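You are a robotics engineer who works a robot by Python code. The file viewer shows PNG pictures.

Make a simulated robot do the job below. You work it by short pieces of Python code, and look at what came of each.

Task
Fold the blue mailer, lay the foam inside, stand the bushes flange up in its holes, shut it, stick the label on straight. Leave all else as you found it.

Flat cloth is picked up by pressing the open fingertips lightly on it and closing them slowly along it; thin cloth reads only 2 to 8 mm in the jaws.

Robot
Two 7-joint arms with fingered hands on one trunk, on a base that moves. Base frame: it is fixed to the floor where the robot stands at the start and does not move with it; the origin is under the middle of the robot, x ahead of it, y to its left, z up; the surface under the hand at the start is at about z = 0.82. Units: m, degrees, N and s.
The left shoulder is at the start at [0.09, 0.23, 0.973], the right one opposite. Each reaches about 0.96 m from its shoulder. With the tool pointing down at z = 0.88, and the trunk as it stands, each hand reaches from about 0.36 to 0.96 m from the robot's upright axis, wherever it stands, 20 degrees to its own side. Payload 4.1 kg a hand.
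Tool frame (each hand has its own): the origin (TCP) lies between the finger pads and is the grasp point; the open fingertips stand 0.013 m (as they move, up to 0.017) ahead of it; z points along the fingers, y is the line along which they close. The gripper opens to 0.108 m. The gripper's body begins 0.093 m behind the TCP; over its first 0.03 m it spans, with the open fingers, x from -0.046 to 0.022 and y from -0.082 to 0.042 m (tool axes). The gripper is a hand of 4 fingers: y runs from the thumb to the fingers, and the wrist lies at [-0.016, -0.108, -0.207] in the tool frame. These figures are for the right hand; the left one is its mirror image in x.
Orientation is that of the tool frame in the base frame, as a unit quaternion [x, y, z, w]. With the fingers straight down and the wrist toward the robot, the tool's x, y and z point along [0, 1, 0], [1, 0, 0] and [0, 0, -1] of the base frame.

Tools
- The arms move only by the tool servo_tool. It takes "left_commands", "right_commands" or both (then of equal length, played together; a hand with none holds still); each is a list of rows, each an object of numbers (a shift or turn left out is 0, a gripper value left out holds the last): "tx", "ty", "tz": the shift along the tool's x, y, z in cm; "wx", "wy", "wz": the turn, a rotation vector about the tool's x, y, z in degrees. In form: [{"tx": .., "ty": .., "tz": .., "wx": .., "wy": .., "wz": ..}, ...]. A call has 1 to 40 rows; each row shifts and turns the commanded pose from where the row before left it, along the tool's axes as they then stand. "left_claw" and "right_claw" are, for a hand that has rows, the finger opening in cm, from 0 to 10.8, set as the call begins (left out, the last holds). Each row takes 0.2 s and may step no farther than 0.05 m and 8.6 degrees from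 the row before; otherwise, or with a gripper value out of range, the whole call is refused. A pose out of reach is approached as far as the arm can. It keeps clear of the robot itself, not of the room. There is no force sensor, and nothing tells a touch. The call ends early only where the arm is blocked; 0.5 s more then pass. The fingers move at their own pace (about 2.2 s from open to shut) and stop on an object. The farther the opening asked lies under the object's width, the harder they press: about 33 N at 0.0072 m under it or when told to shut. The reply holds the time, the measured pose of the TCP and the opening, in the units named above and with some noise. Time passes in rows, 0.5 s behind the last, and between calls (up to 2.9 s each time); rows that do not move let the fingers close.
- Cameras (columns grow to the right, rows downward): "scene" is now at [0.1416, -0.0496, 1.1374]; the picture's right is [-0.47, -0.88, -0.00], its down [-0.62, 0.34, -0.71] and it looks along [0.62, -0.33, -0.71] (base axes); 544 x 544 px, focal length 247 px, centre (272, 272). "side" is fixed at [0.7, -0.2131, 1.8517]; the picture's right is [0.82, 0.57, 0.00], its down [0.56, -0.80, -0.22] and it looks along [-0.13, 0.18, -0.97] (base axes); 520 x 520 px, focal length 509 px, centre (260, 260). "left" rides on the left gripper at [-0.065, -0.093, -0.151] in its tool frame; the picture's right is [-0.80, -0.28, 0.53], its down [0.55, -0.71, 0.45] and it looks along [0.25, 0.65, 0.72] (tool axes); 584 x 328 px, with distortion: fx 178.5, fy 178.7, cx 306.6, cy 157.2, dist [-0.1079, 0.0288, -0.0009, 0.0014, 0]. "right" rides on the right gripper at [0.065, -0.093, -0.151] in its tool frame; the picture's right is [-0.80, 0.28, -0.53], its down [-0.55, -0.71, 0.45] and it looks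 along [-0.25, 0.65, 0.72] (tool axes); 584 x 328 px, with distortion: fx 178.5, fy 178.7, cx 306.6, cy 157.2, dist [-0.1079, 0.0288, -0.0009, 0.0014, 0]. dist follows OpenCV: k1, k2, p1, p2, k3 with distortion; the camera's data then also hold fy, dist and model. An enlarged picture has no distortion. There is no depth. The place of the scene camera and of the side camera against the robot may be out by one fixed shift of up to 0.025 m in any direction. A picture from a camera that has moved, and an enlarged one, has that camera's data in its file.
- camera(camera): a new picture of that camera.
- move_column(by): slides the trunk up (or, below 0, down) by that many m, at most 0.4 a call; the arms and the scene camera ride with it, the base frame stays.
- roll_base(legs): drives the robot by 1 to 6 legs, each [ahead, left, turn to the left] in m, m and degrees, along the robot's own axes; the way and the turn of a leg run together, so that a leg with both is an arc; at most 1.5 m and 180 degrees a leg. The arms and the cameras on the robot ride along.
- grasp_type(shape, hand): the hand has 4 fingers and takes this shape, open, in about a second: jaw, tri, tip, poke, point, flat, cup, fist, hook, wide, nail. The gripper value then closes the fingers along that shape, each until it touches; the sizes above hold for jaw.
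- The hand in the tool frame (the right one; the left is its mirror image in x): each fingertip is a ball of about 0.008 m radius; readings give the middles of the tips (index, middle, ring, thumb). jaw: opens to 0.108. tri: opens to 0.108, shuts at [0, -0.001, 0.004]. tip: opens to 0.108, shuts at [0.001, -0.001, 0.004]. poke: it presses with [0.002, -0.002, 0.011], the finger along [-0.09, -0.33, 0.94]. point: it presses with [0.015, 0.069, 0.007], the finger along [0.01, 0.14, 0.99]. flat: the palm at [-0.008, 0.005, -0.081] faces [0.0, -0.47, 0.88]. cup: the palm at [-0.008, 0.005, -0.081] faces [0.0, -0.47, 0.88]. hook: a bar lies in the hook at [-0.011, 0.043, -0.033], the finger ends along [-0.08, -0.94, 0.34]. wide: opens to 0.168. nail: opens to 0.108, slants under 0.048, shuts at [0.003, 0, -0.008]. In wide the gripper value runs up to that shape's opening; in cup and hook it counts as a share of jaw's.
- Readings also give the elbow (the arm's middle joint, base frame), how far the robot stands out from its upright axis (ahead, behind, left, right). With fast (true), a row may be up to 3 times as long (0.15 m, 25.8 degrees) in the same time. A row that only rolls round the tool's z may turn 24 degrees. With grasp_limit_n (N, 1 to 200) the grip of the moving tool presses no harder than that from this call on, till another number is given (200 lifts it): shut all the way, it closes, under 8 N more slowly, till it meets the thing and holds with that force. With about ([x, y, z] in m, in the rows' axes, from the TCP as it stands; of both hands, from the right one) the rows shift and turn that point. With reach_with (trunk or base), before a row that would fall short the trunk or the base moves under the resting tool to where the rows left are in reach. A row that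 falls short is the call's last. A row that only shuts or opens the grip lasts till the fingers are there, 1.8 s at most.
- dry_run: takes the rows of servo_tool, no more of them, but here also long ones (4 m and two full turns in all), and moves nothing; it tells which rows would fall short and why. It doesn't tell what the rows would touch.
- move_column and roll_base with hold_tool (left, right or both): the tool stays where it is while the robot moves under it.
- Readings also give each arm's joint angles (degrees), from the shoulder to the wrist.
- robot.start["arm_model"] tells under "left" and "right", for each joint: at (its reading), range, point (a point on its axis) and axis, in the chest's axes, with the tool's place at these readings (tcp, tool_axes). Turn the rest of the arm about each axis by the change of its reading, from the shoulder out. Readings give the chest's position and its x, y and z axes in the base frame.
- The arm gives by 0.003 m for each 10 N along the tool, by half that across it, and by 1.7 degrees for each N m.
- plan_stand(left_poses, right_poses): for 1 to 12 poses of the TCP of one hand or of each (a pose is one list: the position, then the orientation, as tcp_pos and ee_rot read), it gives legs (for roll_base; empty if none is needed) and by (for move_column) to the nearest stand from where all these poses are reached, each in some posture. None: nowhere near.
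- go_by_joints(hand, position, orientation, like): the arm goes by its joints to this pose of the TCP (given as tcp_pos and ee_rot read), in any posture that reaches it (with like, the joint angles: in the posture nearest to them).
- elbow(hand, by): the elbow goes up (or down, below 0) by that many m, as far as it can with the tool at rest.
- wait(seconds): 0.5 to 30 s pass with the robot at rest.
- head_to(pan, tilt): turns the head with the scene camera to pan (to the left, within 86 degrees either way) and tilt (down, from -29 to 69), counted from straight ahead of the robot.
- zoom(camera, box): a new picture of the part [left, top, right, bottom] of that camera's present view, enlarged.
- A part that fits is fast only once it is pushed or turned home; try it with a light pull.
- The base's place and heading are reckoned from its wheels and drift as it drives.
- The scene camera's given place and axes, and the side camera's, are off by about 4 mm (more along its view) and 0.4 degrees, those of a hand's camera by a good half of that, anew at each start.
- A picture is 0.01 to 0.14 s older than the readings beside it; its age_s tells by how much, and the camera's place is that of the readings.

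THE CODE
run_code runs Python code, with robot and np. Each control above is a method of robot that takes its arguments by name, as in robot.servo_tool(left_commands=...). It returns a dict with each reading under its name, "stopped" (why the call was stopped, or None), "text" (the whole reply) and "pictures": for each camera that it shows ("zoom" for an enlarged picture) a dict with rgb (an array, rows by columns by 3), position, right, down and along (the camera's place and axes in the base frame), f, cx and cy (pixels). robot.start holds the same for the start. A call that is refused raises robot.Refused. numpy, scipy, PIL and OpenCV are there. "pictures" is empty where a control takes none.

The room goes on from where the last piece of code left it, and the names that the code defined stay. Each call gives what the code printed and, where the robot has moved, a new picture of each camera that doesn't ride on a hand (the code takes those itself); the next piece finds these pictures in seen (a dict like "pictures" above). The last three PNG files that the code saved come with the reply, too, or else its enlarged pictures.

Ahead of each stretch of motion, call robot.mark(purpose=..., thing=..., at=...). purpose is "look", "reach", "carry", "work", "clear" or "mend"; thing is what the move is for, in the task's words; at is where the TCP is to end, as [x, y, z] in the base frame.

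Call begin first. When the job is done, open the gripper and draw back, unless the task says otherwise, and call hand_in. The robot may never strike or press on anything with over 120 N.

Request:
begin()

```text
The code runs in /workdir/runs/start0.
time: 0.0
left_tcp_pos: [0.5797, -0.0426, 1.04]
left_ee_rot: [0.707, 0.707, 0.001, -0.001]
left_finger_gap: 0.1077
left_shape: jaw
left_fingertips: [[-0.0093, 0.0616, 0.0045], [0.0104, 0.0621, 0.0041], [0.028, 0.0621, -0.0001], [0.0071, -0.0606, 0.0027]]
left_joint angles: [114.6, 39.1, -64.0, 83.1, -98.3, 97.0, -112.1]
left_elbow: [0.4171, 0.2919, 1.1662]
right_tcp_pos: [0.4576, -0.5128, 0.9102]
right_ee_rot: [0.707, 0.708, -0.001, -0.001]
right_finger_gap: 0.1078
right_shape: jaw
right_fingertips: [[0.009, 0.061, 0.0036], [-0.0097, 0.0626, 0.0036], [-0.0281, 0.0616, 0.0002], [-0.0075, -0.0607, 0.0024]]
right_joint angles: [-20.5, 90.4, 47.6, 126.8, 88.3, -80.1, 32.7]
right_elbow: [0.0478, -0.6201, 0.9672]
trunk travel left (down, up): [-0.45, 0.49]
robot x, y, heading: [-0.0014, -0.0, 0.1]
stands out: [0.662, 0.289, 0.363, 0.697]
chest position: [0.0027, -0.0024, 0.9444]
chest axes: [[1.0, 0.0, -0.0031], [0.0, 1.0, 0.002], [0.0031, -0.002, 1.0]]
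head pan, tilt: [-28.2, 44.9]
at 0 s; pictures: scene, side
```

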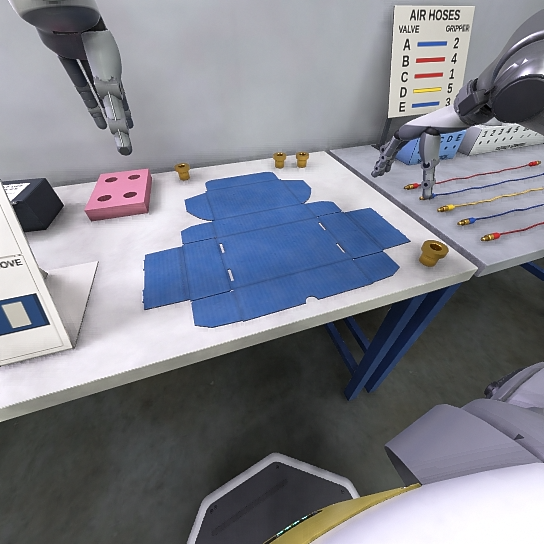

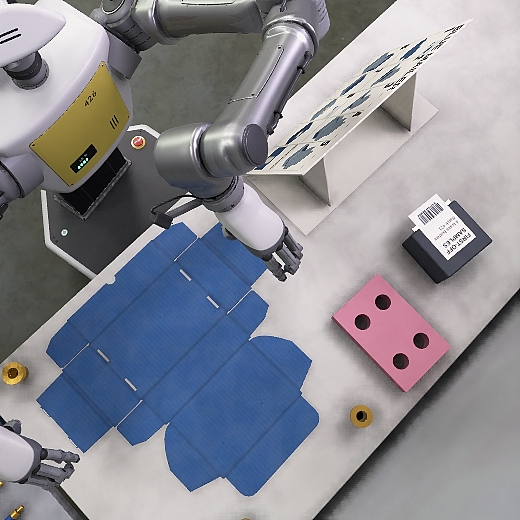

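```python
from PIL import Image
import json
print({k:(type(v)) for k,v in robot.start.items()})
print(robot.start['arm_model'])
def save(p,name):
    Image.fromarray(np.asarray(p['rgb']).astype('uint8')).save(name)
def info(p): return {k:v for k,v in p.items() if k!='rgb'}
for k,p in robot.start['pictures'].items(): print(k,info(p))
r=robot.zoom(camera='side',box=[240,0,500,260]); save(r['pictures']['zoom'],'a.png'); print(info(r['pictures']['zoom']), r['pictures']['zoom']['rgb'].shape)
r=robot.zoom(camera='side',box=[20,210,330,520]); save(r['pictures']['zoom'],'b.png')
r=robot.zoom(camera='scene',box=[120,120,440,360]); save(r['pictures']['zoom'],'c.png')
```

```text
{'stopped': <class 'NoneType'>, 'text': <class 'str'>, 'time': <class 'float'>, 'left_tcp_pos': <class 'list'>, 'left_ee_rot': <class 'list'>, 'left_finger_gap': <class 'float'>, 'left_shape': <class 'str'>, 'left_fingertips': <class 'list'>, 'left_joint angles': <class 'list'>, 'left_elbow': <class 'list'>, 'right_tcp_pos': <class 'list'>, 'right_ee_rot': <class 'list'>, 'right_finger_gap': <class 'float'>, 'right_shape': <class 'str'>, 'right_fingertips': <class 'list'>, 'right_joint angles': <class 'list'>, 'right_elbow': <class 'list'>, 'trunk travel left (down, up)': <class 'list'>, 'robot x, y, heading': <class 'list'>, 'stands out': <class 'list'>, 'chest position': <class 'list'>, 'chest axes': <class 'list'>, 'head pan, tilt': <class 'list'>, 'pictures': <class 'dict'>, 'arm_model': <class 'dict'>}
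{'left': {'at': [114.58, 39.13, -63.99, 83.11, -98.28, 97.04, -112.05], 'range': [[-66.0, 170.0], [-23.0, 147.0], [-147.0, 147.0], [2.0, 144.0], [-164.0, 164.0], [-115.0, 115.0], [-172.0, 172.0]], 'point': [[0.0671, 0.1676, 0.0002], [0.0868, 0.2321, 0.0295], [0.1835, 0.2602, 0.0848], [0.413, 0.2954, 0.2222], [0.4624, 0.2096, 0.2707], [0.4643, -0.0213, 0.3074], [0.4976, -0.0214, 0.2636]], 'axis': [[0.0009, -0.9559, -0.2936], [-0.4186, -0.267, 0.868], [-0.8421, -0.2439, -0.4811], [0.5254, -0.1689, -0.834], [-0.2223, 0.9188, -0.3261], [0.7371, 0.3773, 0.5606], [-0.6061, 0.0022, 0.7954]], 'slides': [False, False, False, False, False, False, False], 'tcp': [0.5736, -0.0381, 0.1011], 'tool_axes': [[-0.0003, 1.0, -0.003], [1.0, 0.0003, 0.0053], [0.0053, -0.003, -1.0]]}, 'right': {'at': [-20.47, 90.37, 47.62, 126.79, 88.3, -80.13, 32.69], 'range': [[-66.0, 170.0], [-23.0, 147.0], [-147.0, 147.0], [2.0, 144.0], [-164.0, 164.0], [-115.0, 115.0], [-172.0, 172.0]], 'point': [[0.0671, -0.1637, 0.0008], [0.0595, -0.2369, 0.0023], [0.0478, -0.3511, 0.0052], [0.0484, -0.6201, 0.0271], [0.143, -0.5903, 0.0751], [0.3424, -0.5252, 0.1783], [0.3757, -0.5253, 0.1346]], 'axis': [[-0.0009, -0.9547, 0.2975], [-0.9379, 0.104, 0.331], [-0.1013, -0.9945, 0.0257], [-0.4692, 0.0705, 0.8803], [0.7632, 0.5339, 0.364], [0.4303, -0.8401, 0.3302], [0.6058, -0.0025, -0.7956]], 'slides': [False, False, False, False, False, False, False], 'tcp': [0.4516, -0.5097, -0.0281], 'tool_axes': [[-0.0006, 1.0, -0.0036], [1.0, 0.0006, 0.005], [0.005, -0.0036, -1.0]]}}
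scene {'position': array([ 0.1416, -0.0496,  1.1374]), 'right': array([-4.725e-01, -8.813e-01, -3.000e-04]), 'down': array([-0.6248,  0.3352, -0.7052]), 'along': array([ 0.6216, -0.333 , -0.709 ]), 'f': 246.8, 'cx': 272.0, 'cy': 272.0, 'age_s': 0.042}
right {'position': array([ 0.3646, -0.4497,  1.0608]), 'right': array([ 0.2841, -0.7975,  0.5322]), 'down': array([-0.706 , -0.5496, -0.4467]), 'along': array([ 0.6487, -0.2489, -0.7191]), 'f': 178.5, 'cx': 306.6, 'cy': 157.2, 'fy': 178.7, 'dist': array([-0.1079,  0.0288, -0.0009,  0.0014,  0.    ]), 'model': 'radial', 'age_s': 0.034}
left {'position': array([ 0.4869, -0.1066,  1.1918]), 'right': array([-0.2841, -0.7978, -0.5318]), 'down': array([-0.7059,  0.5493, -0.447 ]), 'along': array([ 0.6487,  0.2484, -0.7193]), 'f': 178.5, 'cx': 306.6, 'cy': 157.2, 'fy': 178.7, 'dist': array([-0.1079,  0.0288, -0.0009,  0.0014,  0.    ]), 'model': 'radial', 'age_s': 0.047}
side {'position': array([ 0.7   , -0.2131,  1.8517]), 'right': array([0.82  , 0.5723, 0.    ]), 'down': array([ 0.5577, -0.7991, -0.2245]), 'along': array([-0.1285,  0.1841, -0.9745]), 'f': 509.1, 'cx': 260.0, 'cy': 260.0, 'age_s': 0.075}
{'position': array([ 0.7   , -0.2131,  1.8517]), 'right': array([0.82  , 0.5723, 0.    ]), 'down': array([ 0.5577, -0.7991, -0.2245]), 'along': array([-0.1285,  0.1841, -0.9745]), 'f': 1018.2, 'cx': 40.0, 'cy': 520.0, 'age_s': 0.075} (520, 520, 3)
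at 0 s; pictures: a.png, b.png, c.png
```

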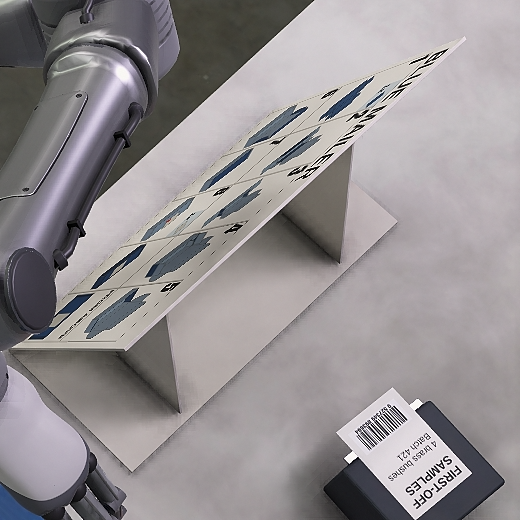

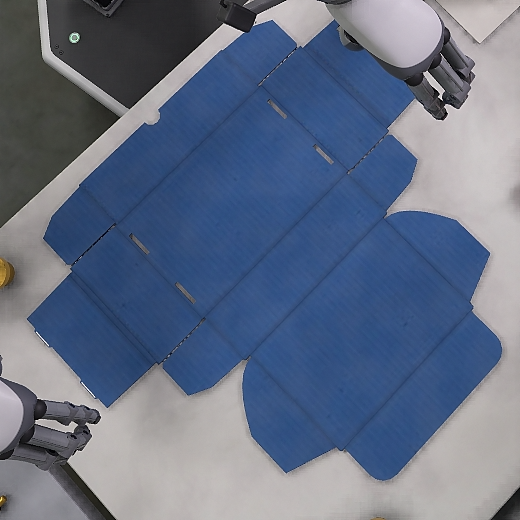

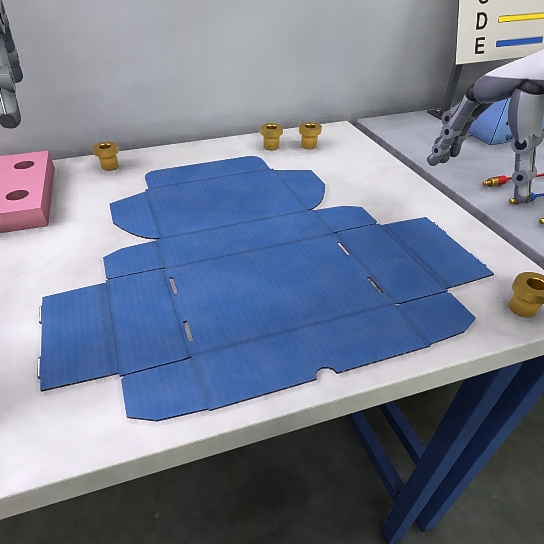

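```python
r=robot.camera(camera='left'); save(r['pictures']['left'],'l0.png')
r=robot.camera(camera='right'); save(r['pictures']['right'],'r0.png')
robot.mark(purpose='look',thing='folding card of the blue mailer',at=[0.5797,-0.0426,1.04])
r=robot.head_to(pan=28,tilt=30)
print(r['text'])
```

```text
time: 1.6
left_tcp_pos: [0.5799, -0.0425, 1.0401]
left_ee_rot: [0.707, 0.707, 0.001, -0.001]
left_finger_gap: 0.1077
left_shape: jaw
left_fingertips: [[-0.0093, 0.0616, 0.0045], [0.0104, 0.0621, 0.0041], [0.028, 0.0621, -0.0001], [0.0071, -0.0606, 0.0027]]
left_joint angles: [114.6, 39.1, -64.0, 83.0, -98.2, 97.1, -112.2]
left_elbow: [0.4171, 0.2919, 1.1662]
right_tcp_pos: [0.4575, -0.5126, 0.9104]
right_ee_rot: [0.707, 0.708, 0.0, -0.002]
right_finger_gap: 0.1078
right_shape: jaw
right_fingertips: [[0.009, 0.061, 0.0036], [-0.0097, 0.0626, 0.0036], [-0.0281, 0.0616, 0.0002], [-0.0075, -0.0607, 0.0024]]
right_joint angles: [-20.4, 90.4, 47.6, 126.8, 88.4, -80.2, 32.7]
right_elbow: [0.0478, -0.6201, 0.9672]
trunk travel left (down, up): [-0.45, 0.49]
robot x, y, heading: [-0.0014, -0.0, 0.1]
stands out: [0.662, 0.289, 0.363, 0.697]
chest position: [0.0027, -0.0024, 0.9444]
chest axes: [[1.0, 0.0, -0.0031], [0.0, 1.0, 0.002], [0.0031, -0.002, 1.0]]
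head pan, tilt: [28.1, 30.0]
at 2 s; pictures: scene, side, l0.png, r0.png
```

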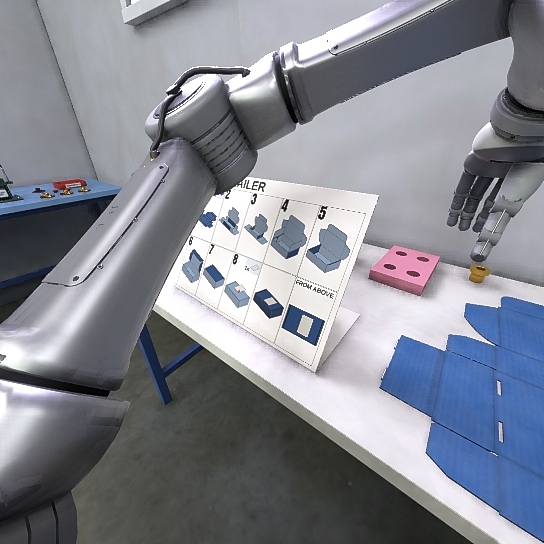

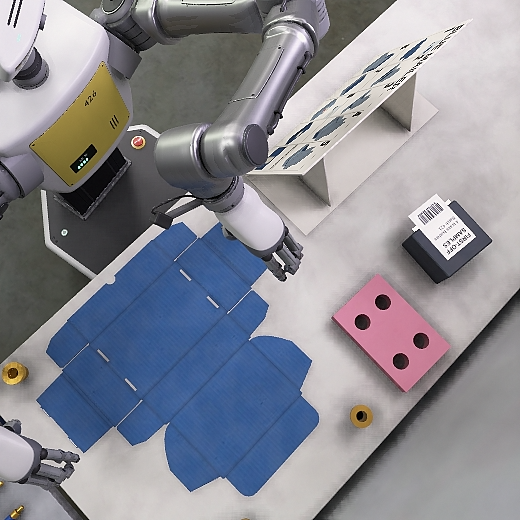

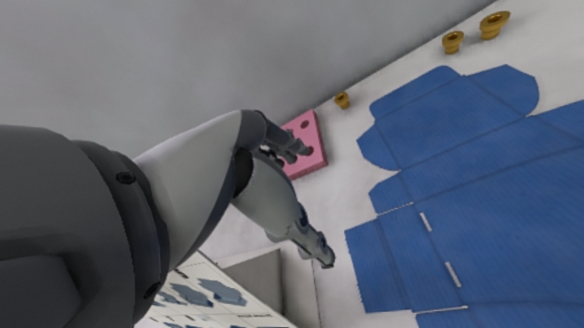

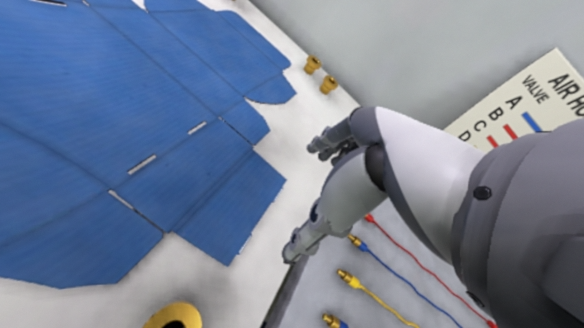

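```python
def zoom(cam,box,name=None,up=1):
    r=robot.zoom(camera=cam,box=box); p=r['pictures']['zoom']
    if name:
        im=Image.fromarray(np.asarray(p['rgb']).astype('uint8'))
        if up!=1: im=im.resize((int(im.width*up),int(im.height*up)),Image.LANCZOS)
        im.save(name)
    return p
p=zoom('scene',[165,175,275,285],'a.png',1.8)
p=zoom('scene',[265,185,375,295],'b.png',1.8)
p=zoom('scene',[205,245,335,375],'c.png',1.8)
```

```text
at 2 s; pictures: a.png, b.png, c.png
```

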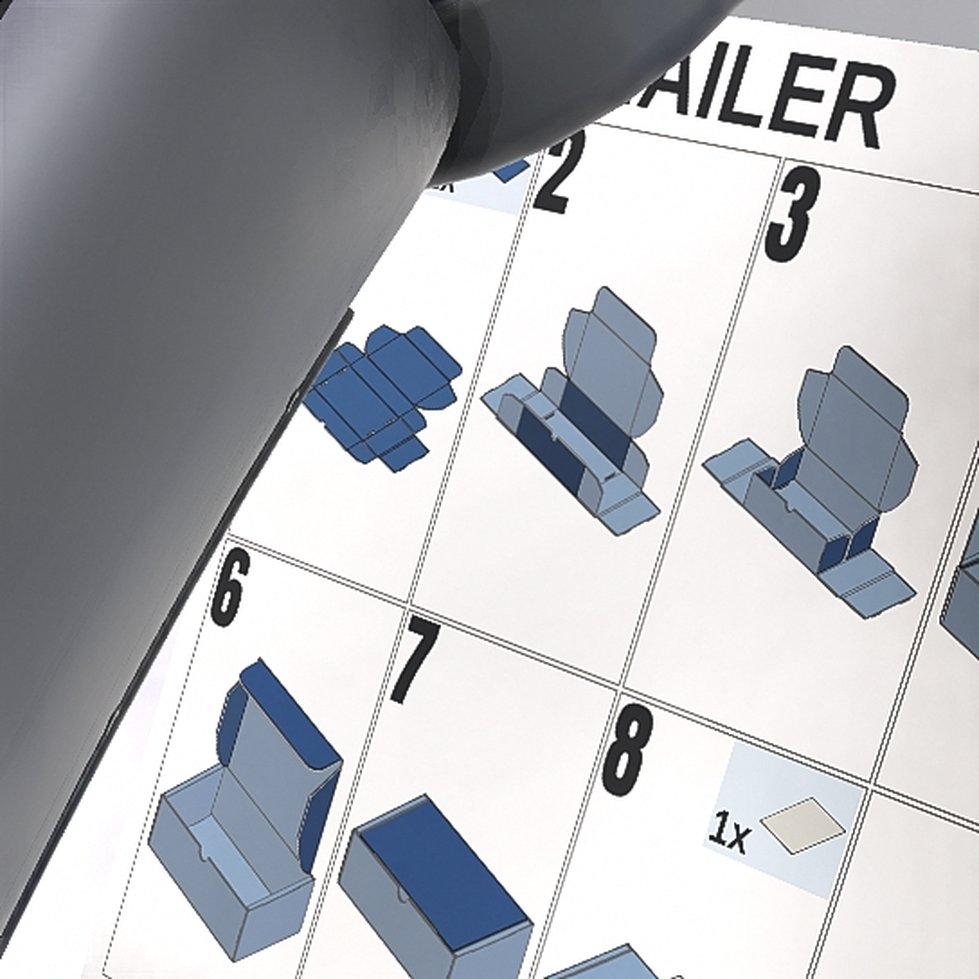

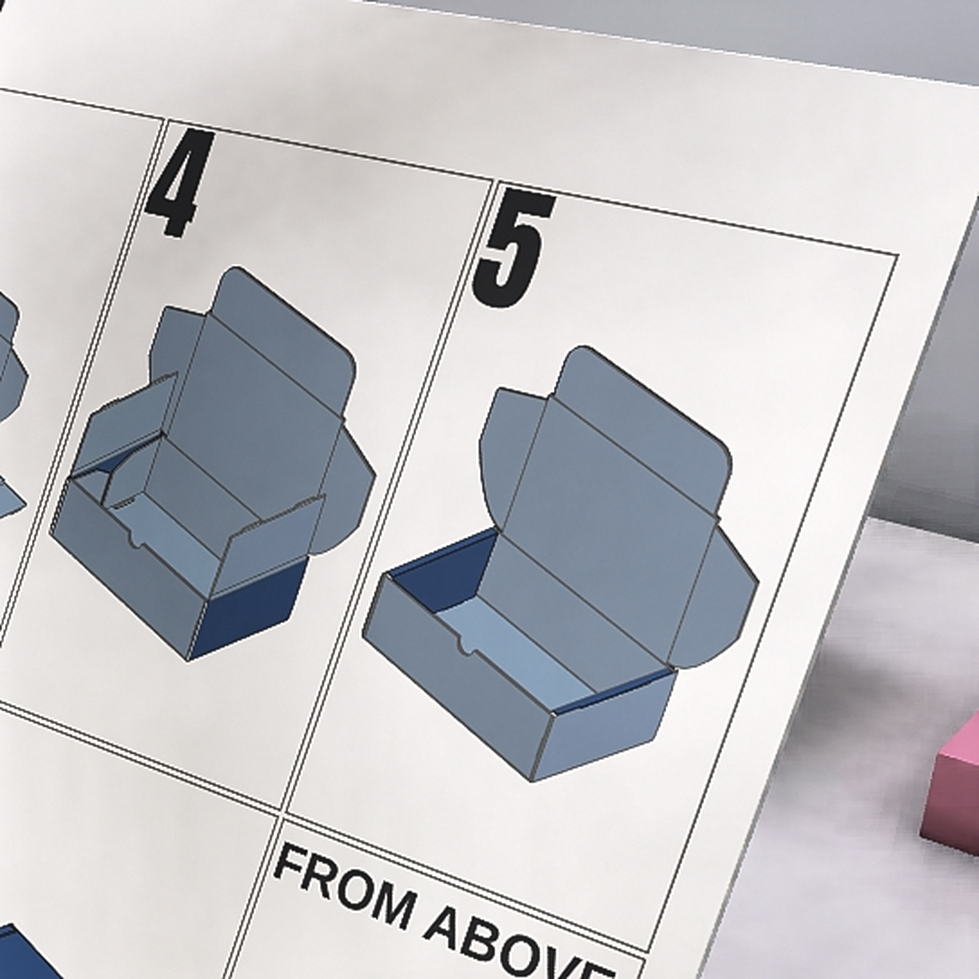

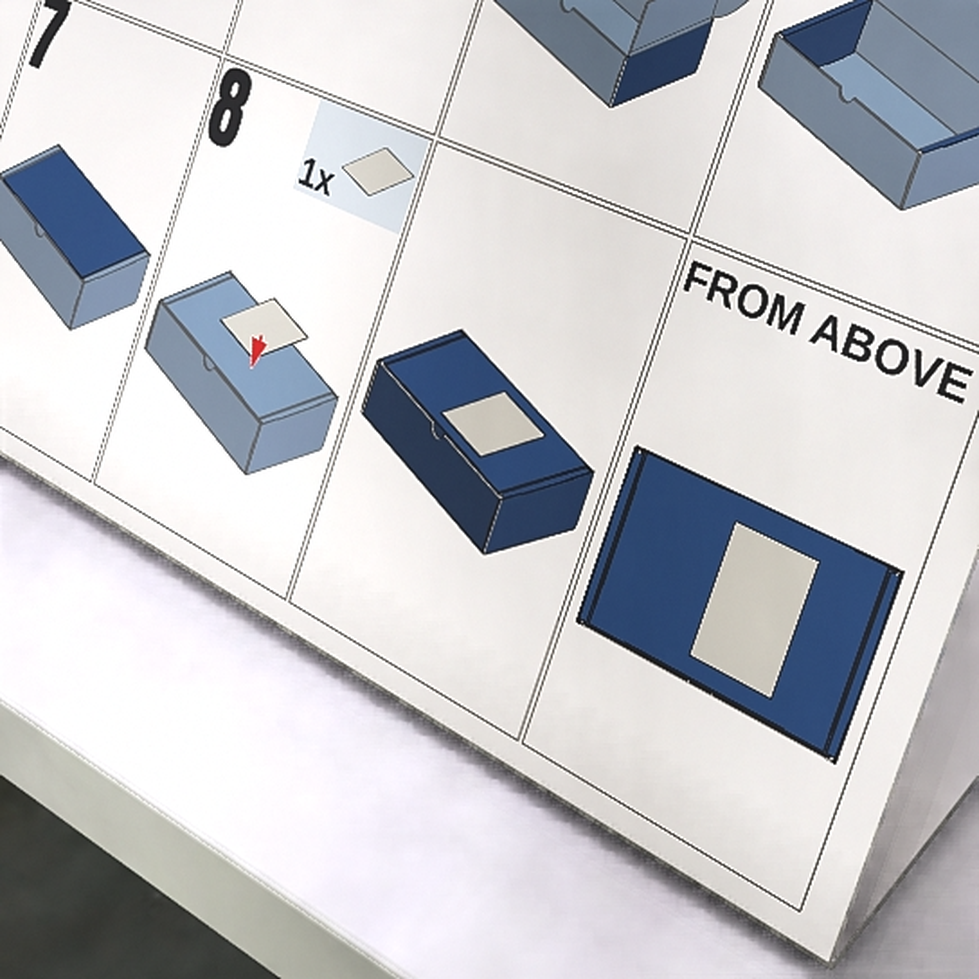

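```python
p=zoom('scene',[265,270,345,350],'a.png',1.8); pc=p
p=zoom('side',[395,185,500,290],'b.png',1.8)
p=zoom('scene',[270,200,360,290],'c.png',1.8)
```

```text
at 2 s; pictures: a.png, b.png, c.png
```

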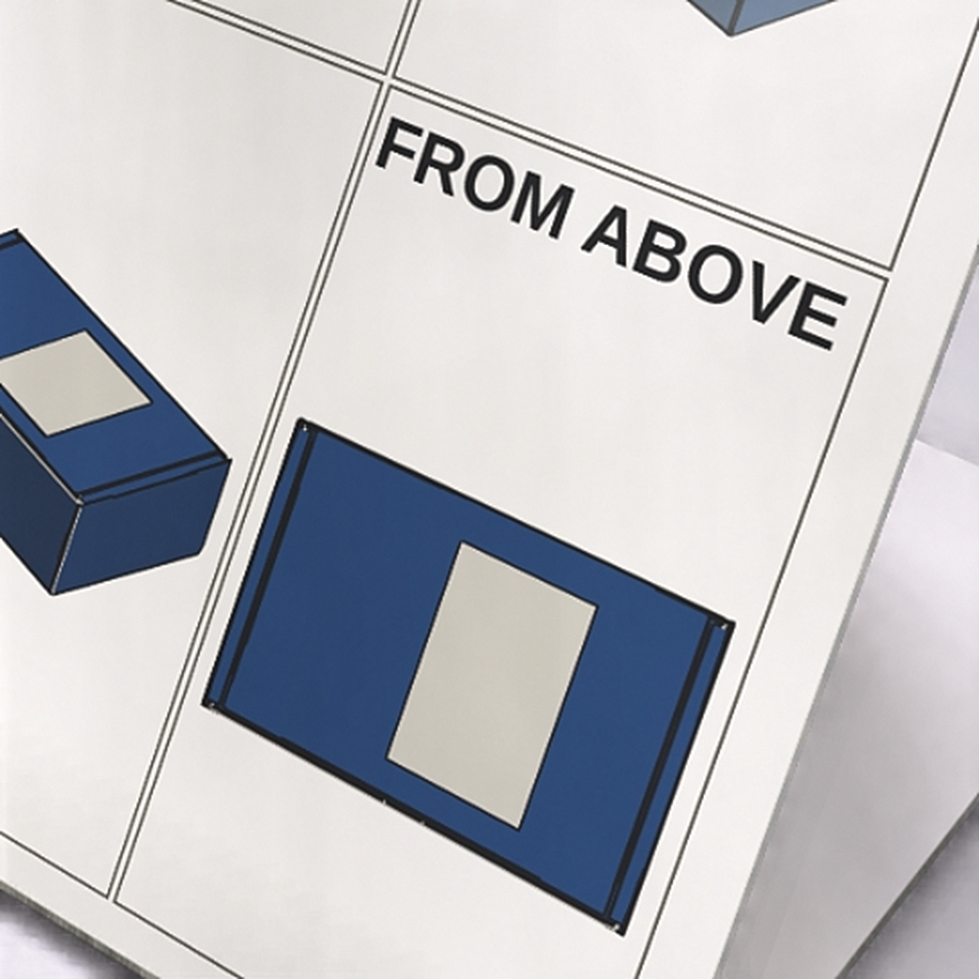

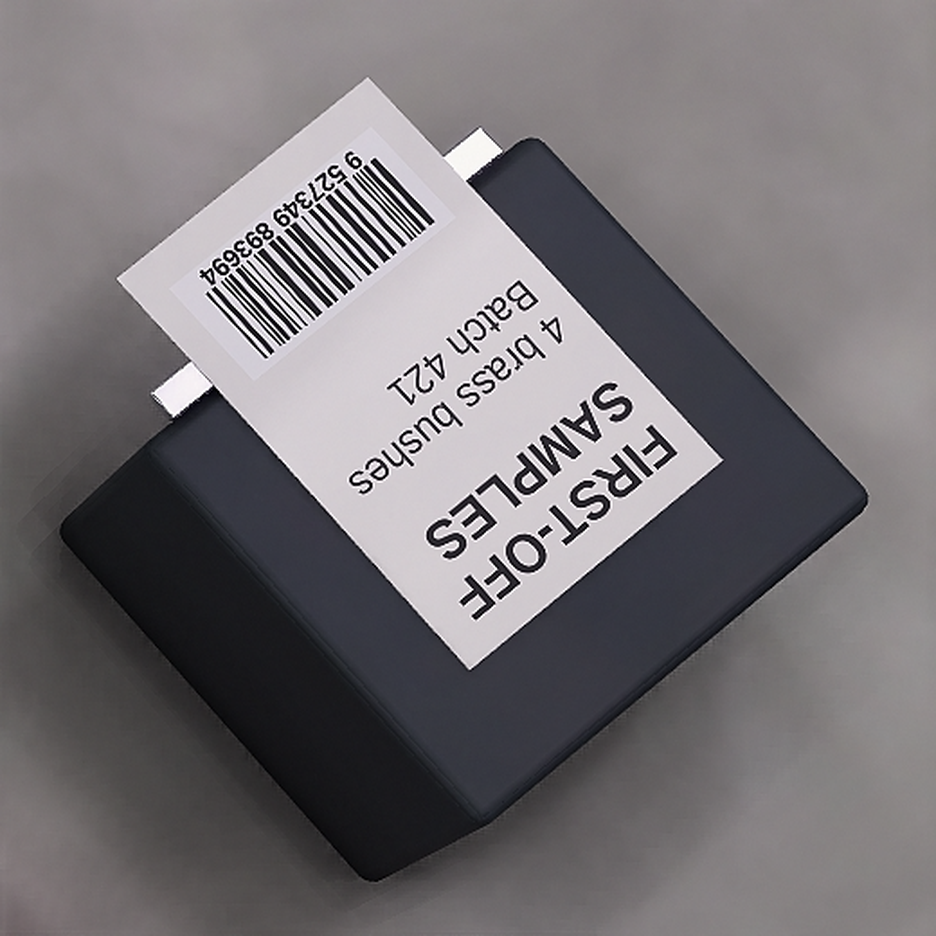

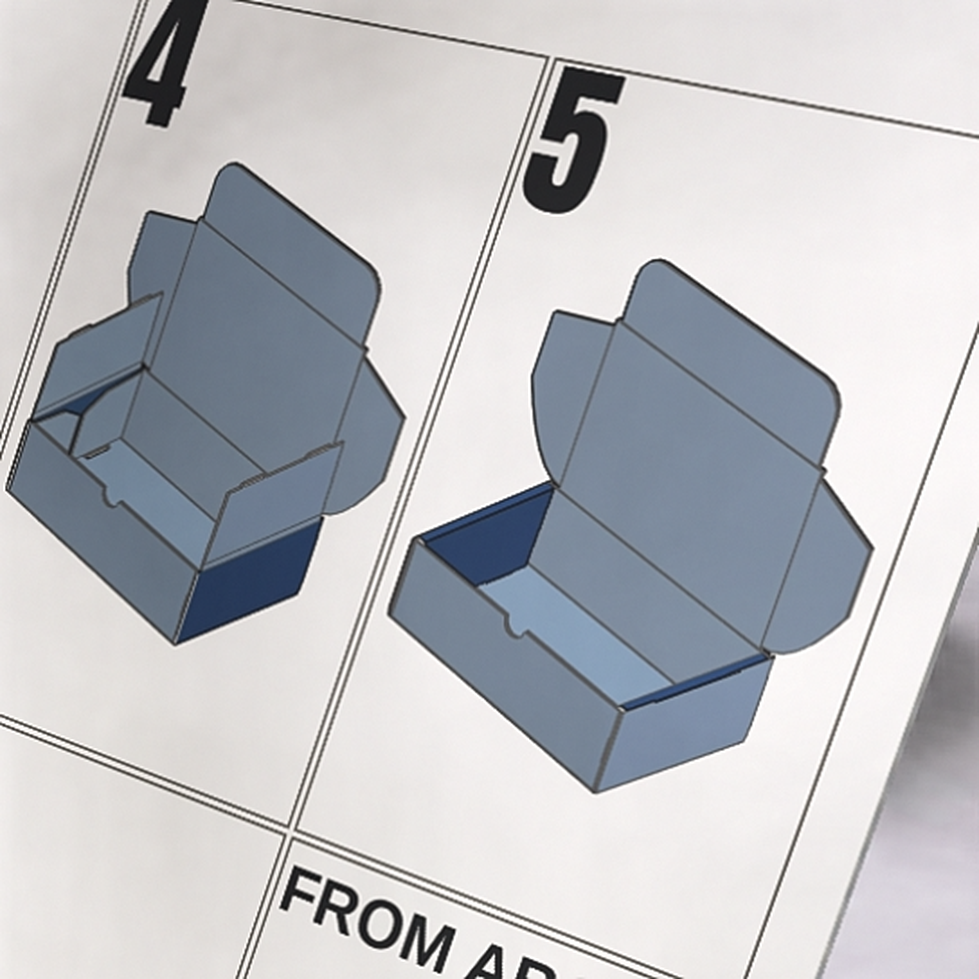

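```python
import cv2
from PIL import ImageDraw
from scipy.spatial.transform import Rotation as Rot
card_zoom=pc
pdisp_scene=zoom('scene',[330,200,450,320],'c.png',1.8)
robot.mark(purpose='look',thing='blue mailer',at=[0.5797,-0.0426,1.04])
r=robot.head_to(pan=-24,tilt=42)
def proj(p,P):
    P=np.atleast_2d(np.asarray(P,float))-p['position']
    x=P@p['right'];y=P@p['down'];z=P@p['along']
    u=x/z;v=y/z
    if 'dist' in p and p.get('dist') is not None:
        k1,k2,p1,p2,k3=p['dist']; r2=u*u+v*v; d=1+k1*r2+k2*r2**2+k3*r2**3
        u,v=u*d+2*p1*u*v+p2*(r2+2*u*u), v*d+p1*(r2+2*v*v)+2*p2*u*v
    return np.stack([p['cx']+p['f']*u,p['cy']+p.get('fy',p['f'])*v],-1)
def ray(p,uv):
    uv=np.atleast_2d(np.asarray(uv,float))
    if 'dist' in p and p.get('dist') is not None:
        K=np.array([[p['f'],0,p['cx']],[0,p.get('fy',p['f']),p['cy']],[0,0,1]])
        n=cv2.undistortPointsIter(uv.reshape(-1,1,2),K,np.asarray(p['dist']),None,None,(3,100,1e-9)).reshape(-1,2)
    else:
        n=np.stack([(uv[:,0]-p['cx'])/p['f'],(uv[:,1]-p['cy'])/p.get('fy',p['f'])],-1)
    d=n[:,:1]*p['right']+n[:,1:]*p['down']+p['along']
    return d/np.linalg.norm(d,axis=1,keepdims=True)
def back(p,uv,z):
    d=ray(p,uv); t=(z-p['position'][2])/d[:,2]
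    return p['position']+d*t[:,None]
def ortho(p,x0,x1,y0,y1,z,res=0.0005):
    # picture up = +x, picture left = +y
    xs=np.arange(x1,x0,-res); ys=np.arange(y1,y0,-res)
    X,Y=np.meshgrid(xs,ys,indexing='ij')
    uv=proj(p,np.stack([X.ravel(),Y.ravel(),np.full(X.size,z)],-1)).reshape(*X.shape,2).astype('float32')-0.5
    return cv2.remap(np.asarray(p['rgb']).astype('uint8'),uv[...,0],uv[...,1],cv2.INTER_CUBIC)
def grid(im,x0,x1,y0,y1,res,step=0.05):
    im=Image.fromarray(im); d=ImageDraw.Draw(im)
    for x in np.arange(np.ceil(x0/step)*step,x1,step):
        r=(x1-x)/res; d.line([(0,r),(12,r)],fill='red'); d.text((14,r-5),'%.2f'%x,fill='red')
        for y in np.arange(np.ceil(y0/step)*step,y1,step):
            c=(y1-y)/res; d.line([(c-3,r),(c+3,r)],fill='red'); d.line([(c,r-3),(c,r+3)],fill='red')
    for y in np.arange(np.ceil(y0/step)*step,y1,step):
        c=(y1-y)/res; d.text((c-12,2),'%.2f'%y,fill='red')
    return im
ps=robot.camera(camera='side')['pictures']['side']
grid(ortho(ps,0.2,0.85,-0.6,0.45,0.82,0.001),0.2,0.85,-0.6,0.45,0.001).save('a.png')
pz=zoom('side',[20,210,330,520])
grid(ortho(pz,0.22,0.75,-0.52,0.05,0.82,0.0005),0.22,0.75,-0.52,0.05,0.0005).save('b.png')
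```

```text
at 3 s; pictures: scene, side, c.png, a.png, b.png
```

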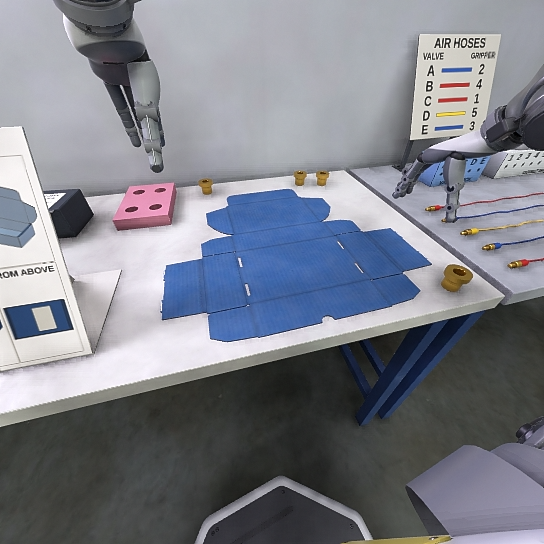

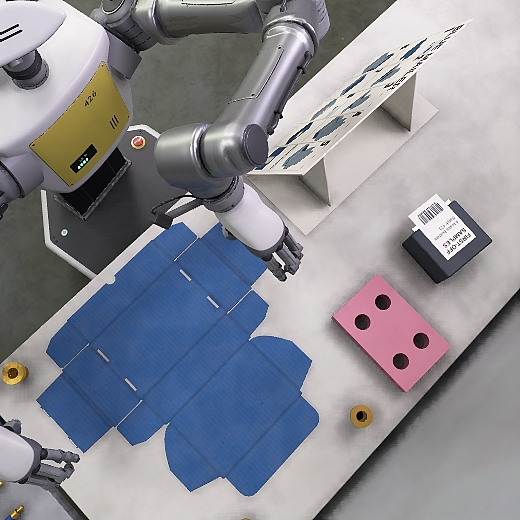

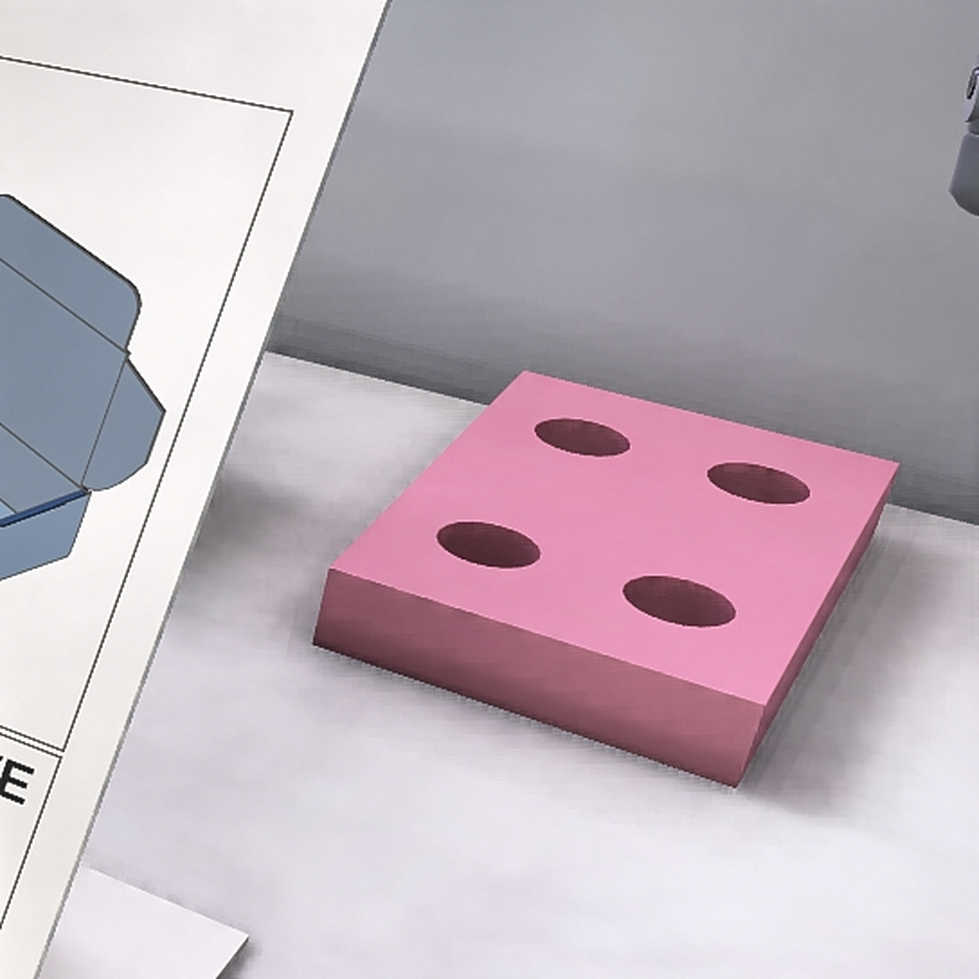

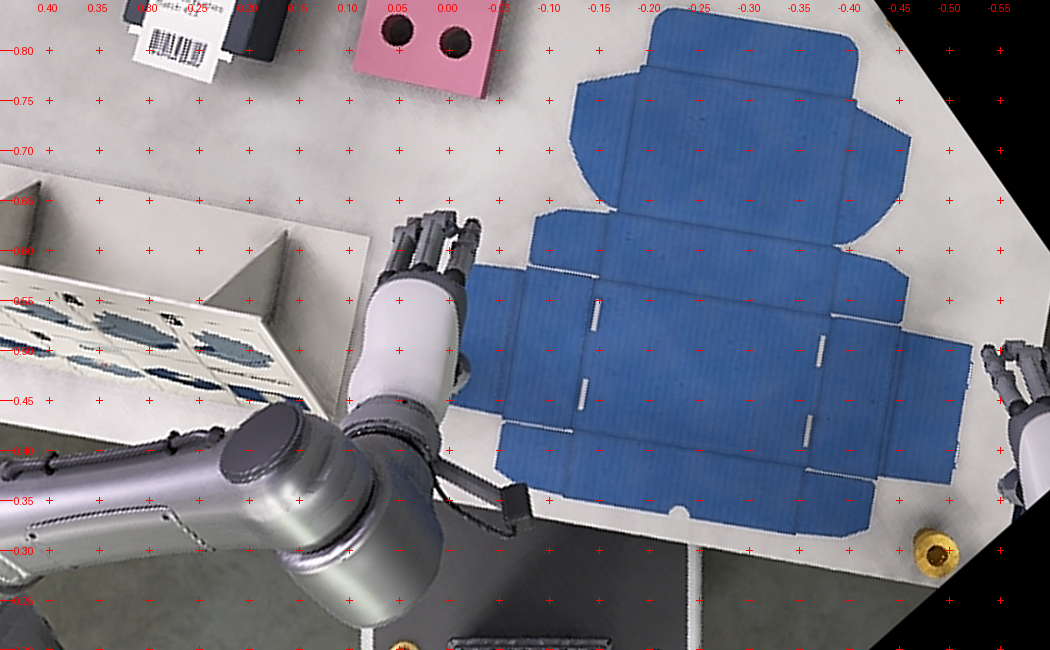

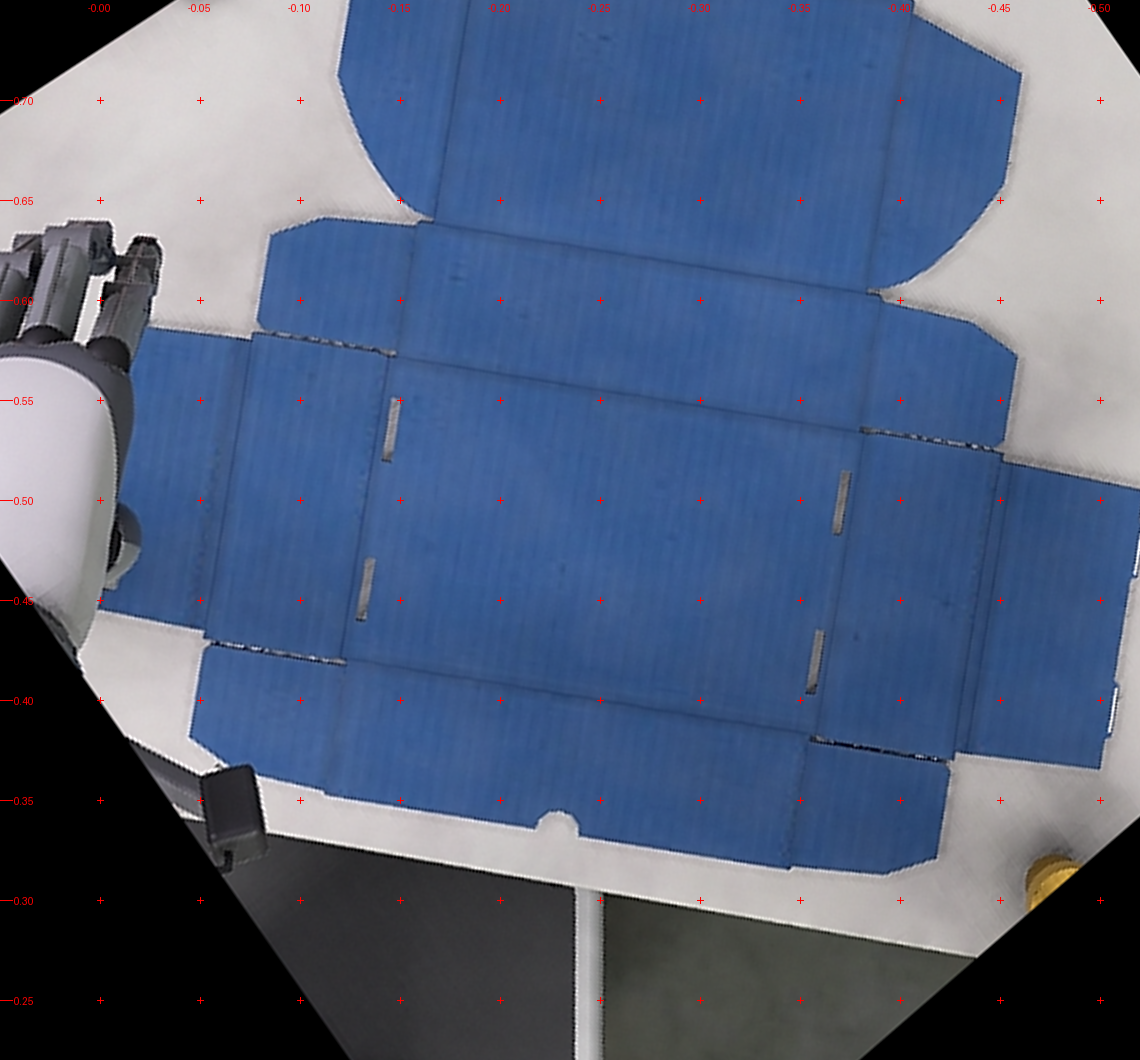

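```python
pL=zoom('left',[330,0,584,328]); pR=zoom('right',[0,0,330,328]); pS=zoom('scene',[140,130,460,400])
print(info(pL),pL['rgb'].shape); print(info(pR),pR['rgb'].shape); print(info(pS))
B=(0.28,0.88,-0.56,0.04)
for nm,p in (('a',pL),('b',pR),('c',pS)):
    grid(ortho(p,*B,0.82,0.0006),*B,0.0006).save(nm+'.png')
```

```text
{'position': array([ 0.4873, -0.1066,  1.1919]), 'right': array([-0.2846, -0.7973, -0.5323]), 'down': array([-0.7064,  0.5497, -0.4457]), 'along': array([ 0.648 ,  0.2492, -0.7197]), 'f': 160.8, 'cx': 163.5, 'cy': 156.2, 'age_s': 0.031} (327, 584, 3)
{'position': array([ 0.3646, -0.4496,  1.0612]), 'right': array([ 0.2846, -0.798 ,  0.5312]), 'down': array([-0.7064, -0.5492, -0.4465]), 'along': array([ 0.648 , -0.2482, -0.72  ]), 'f': 159.9, 'cx': 417.9, 'cy': 156.1, 'age_s': 0.052} (327, 584, 3)
{'position': array([ 0.1478, -0.0444,  1.1428]), 'right': array([-4.074e-01, -9.132e-01, -6.000e-04]), 'down': array([-0.6122,  0.2736, -0.7418]), 'along': array([ 0.6776, -0.3019, -0.6706]), 'f': 419.6, 'cx': 224.4, 'cy': 283.9, 'age_s': 0.026}
at 3 s; pictures: a.png, b.png, c.png
```

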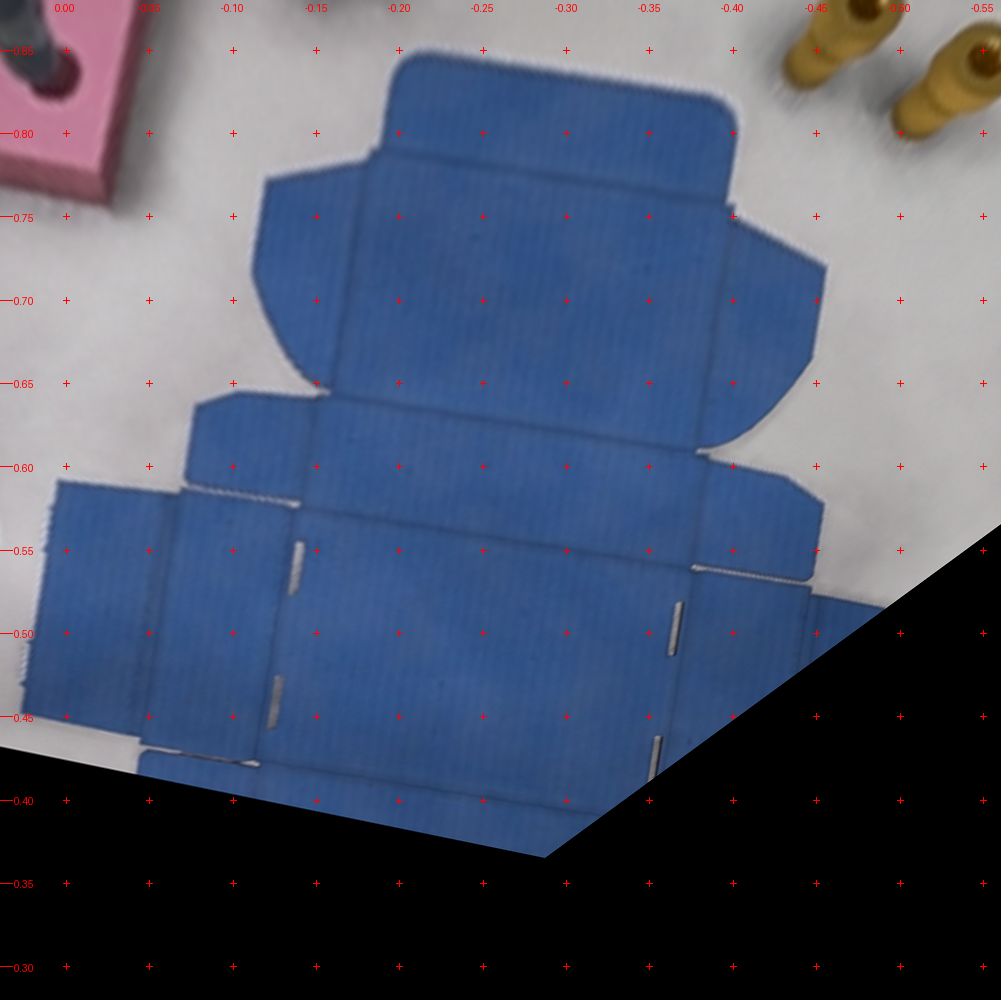

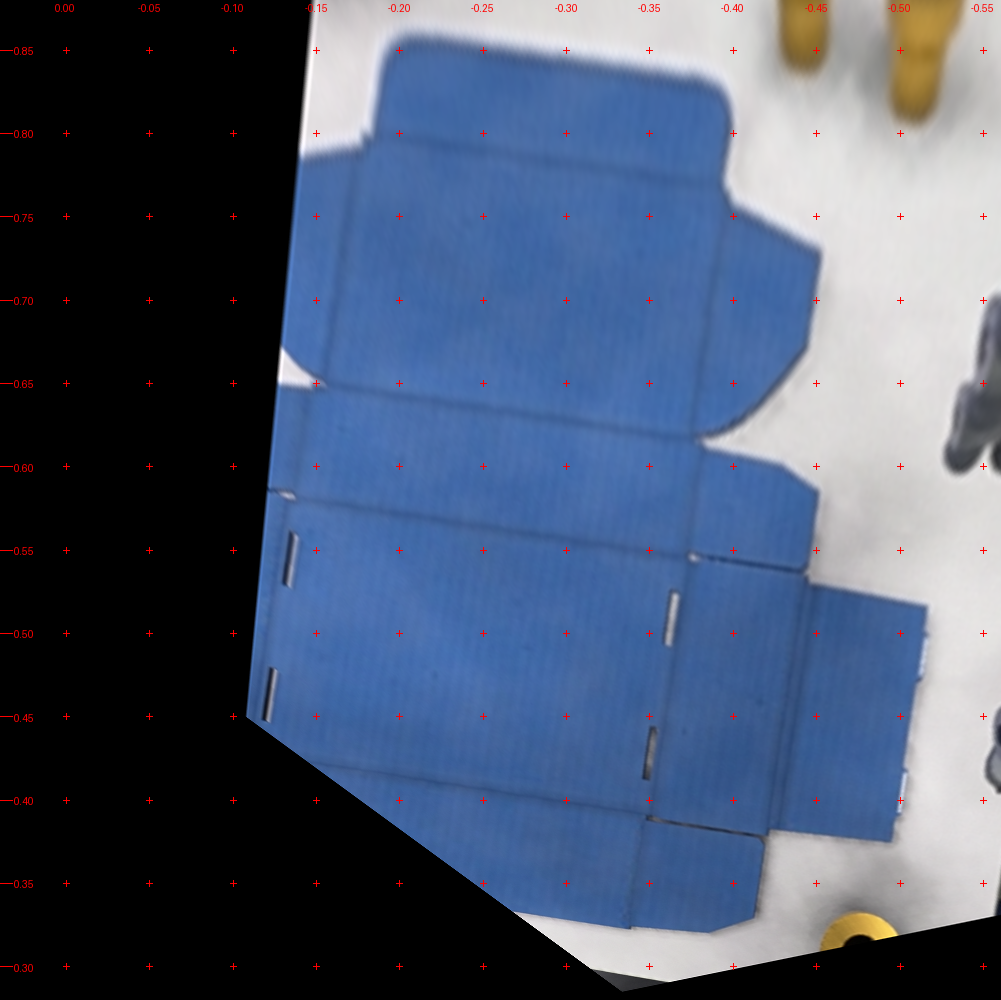

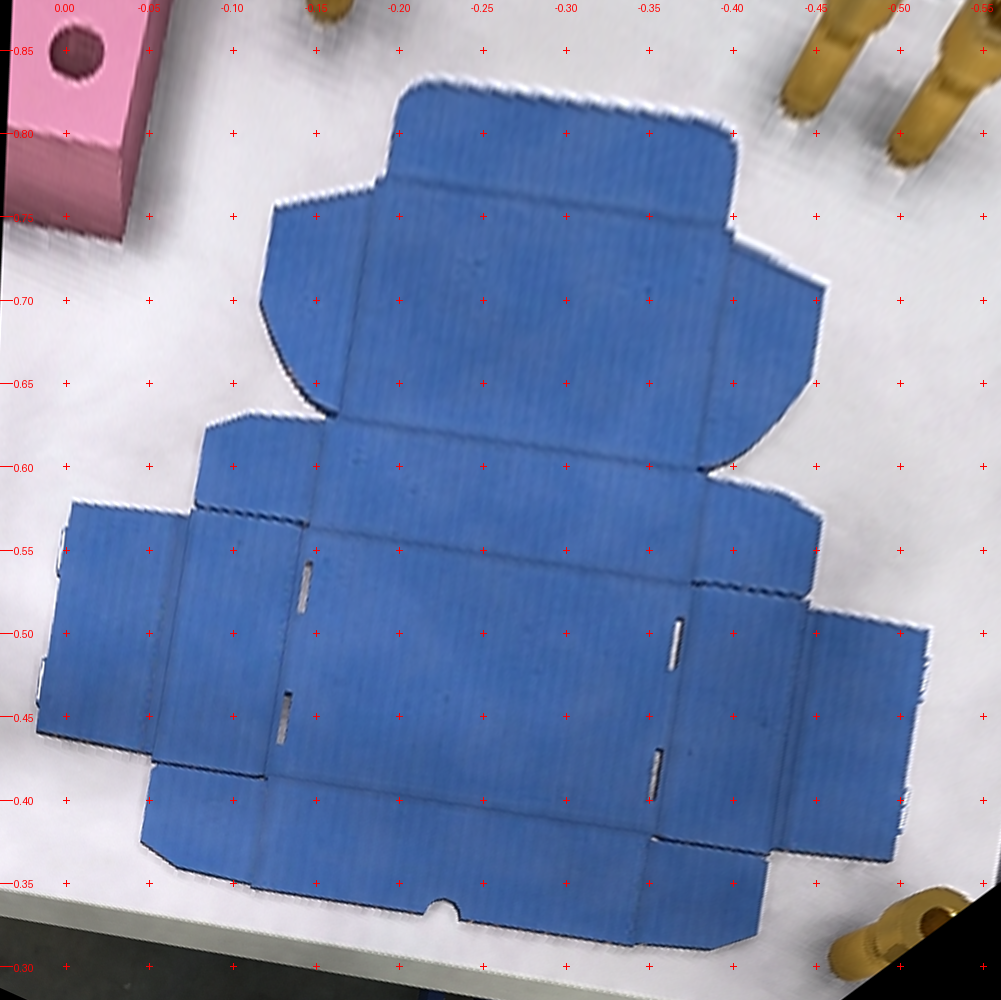

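```python
full={c:robot.camera(camera=c)['pictures'][c] for c in ('left','right','scene','side')}
def zoom_at(cam,P,size,pf=None):
    pf=pf or full[cam]
    P=np.asarray(P,float); c=proj(pf,P)[0]
    H,W=pf['rgb'].shape[:2]
    pts=proj(pf,P+size/2*np.array([[1,1,0],[1,-1,0],[-1,1,0],[-1,-1,0]]))
    h=max(np.abs(pts-c).max(),W/12)
    box=[max(0,c[0]-h),max(0,c[1]-h),min(W,c[0]+h),min(H,c[1]+h)]
    if box[2]-box[0]<10 or box[3]-box[1]<10: return None
    return zoom(cam,[int(round(b)) for b in box])
feat={'slotLB':(0.54,-0.137),'slotLF':(0.459,-0.125),'slotRB':(0.505,-0.365),'slotRF':(0.425,-0.353),'dustR':(0.722,-0.455),'dustL':(0.773,-0.12),'earRB':(0.58,-0.453),'earLB':(0.638,-0.077),'innLB':(0.592,0.005),'innLF':(0.452,0.027),'innRB':(0.512,-0.518),'innRF':(0.372,-0.496),'earRF':(0.327,-0.413),'notch':(0.345,-0.225)}
Z={}
S=0.05;res=0.0004
names=list(feat)
for part,nm in ((names[:7],'a.png'),(names[7:],'b.png')):
    rows=[]
    for cam in ('left','right','scene','side'):
        row=[]
        for k in part:
            x,y=feat[k]
            try: p=zoom_at(cam,[x,y,0.82],S)
            except Exception as e: p=None
            Z[cam,k]=p
            im=ortho(p,x-S/2,x+S/2,y-S/2,y+S/2,0.82,0.00025)[:200,:200] if p else np.zeros((200,200,3),'uint8')
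            im=im.copy(); im[0,:]=0; im[:,0]=0
            row.append(im)
        rows.append(np.hstack(row))
    Image.fromarray(np.vstack(rows)).save(nm)
```

```text
at 3 s; pictures: a.png, b.png
```

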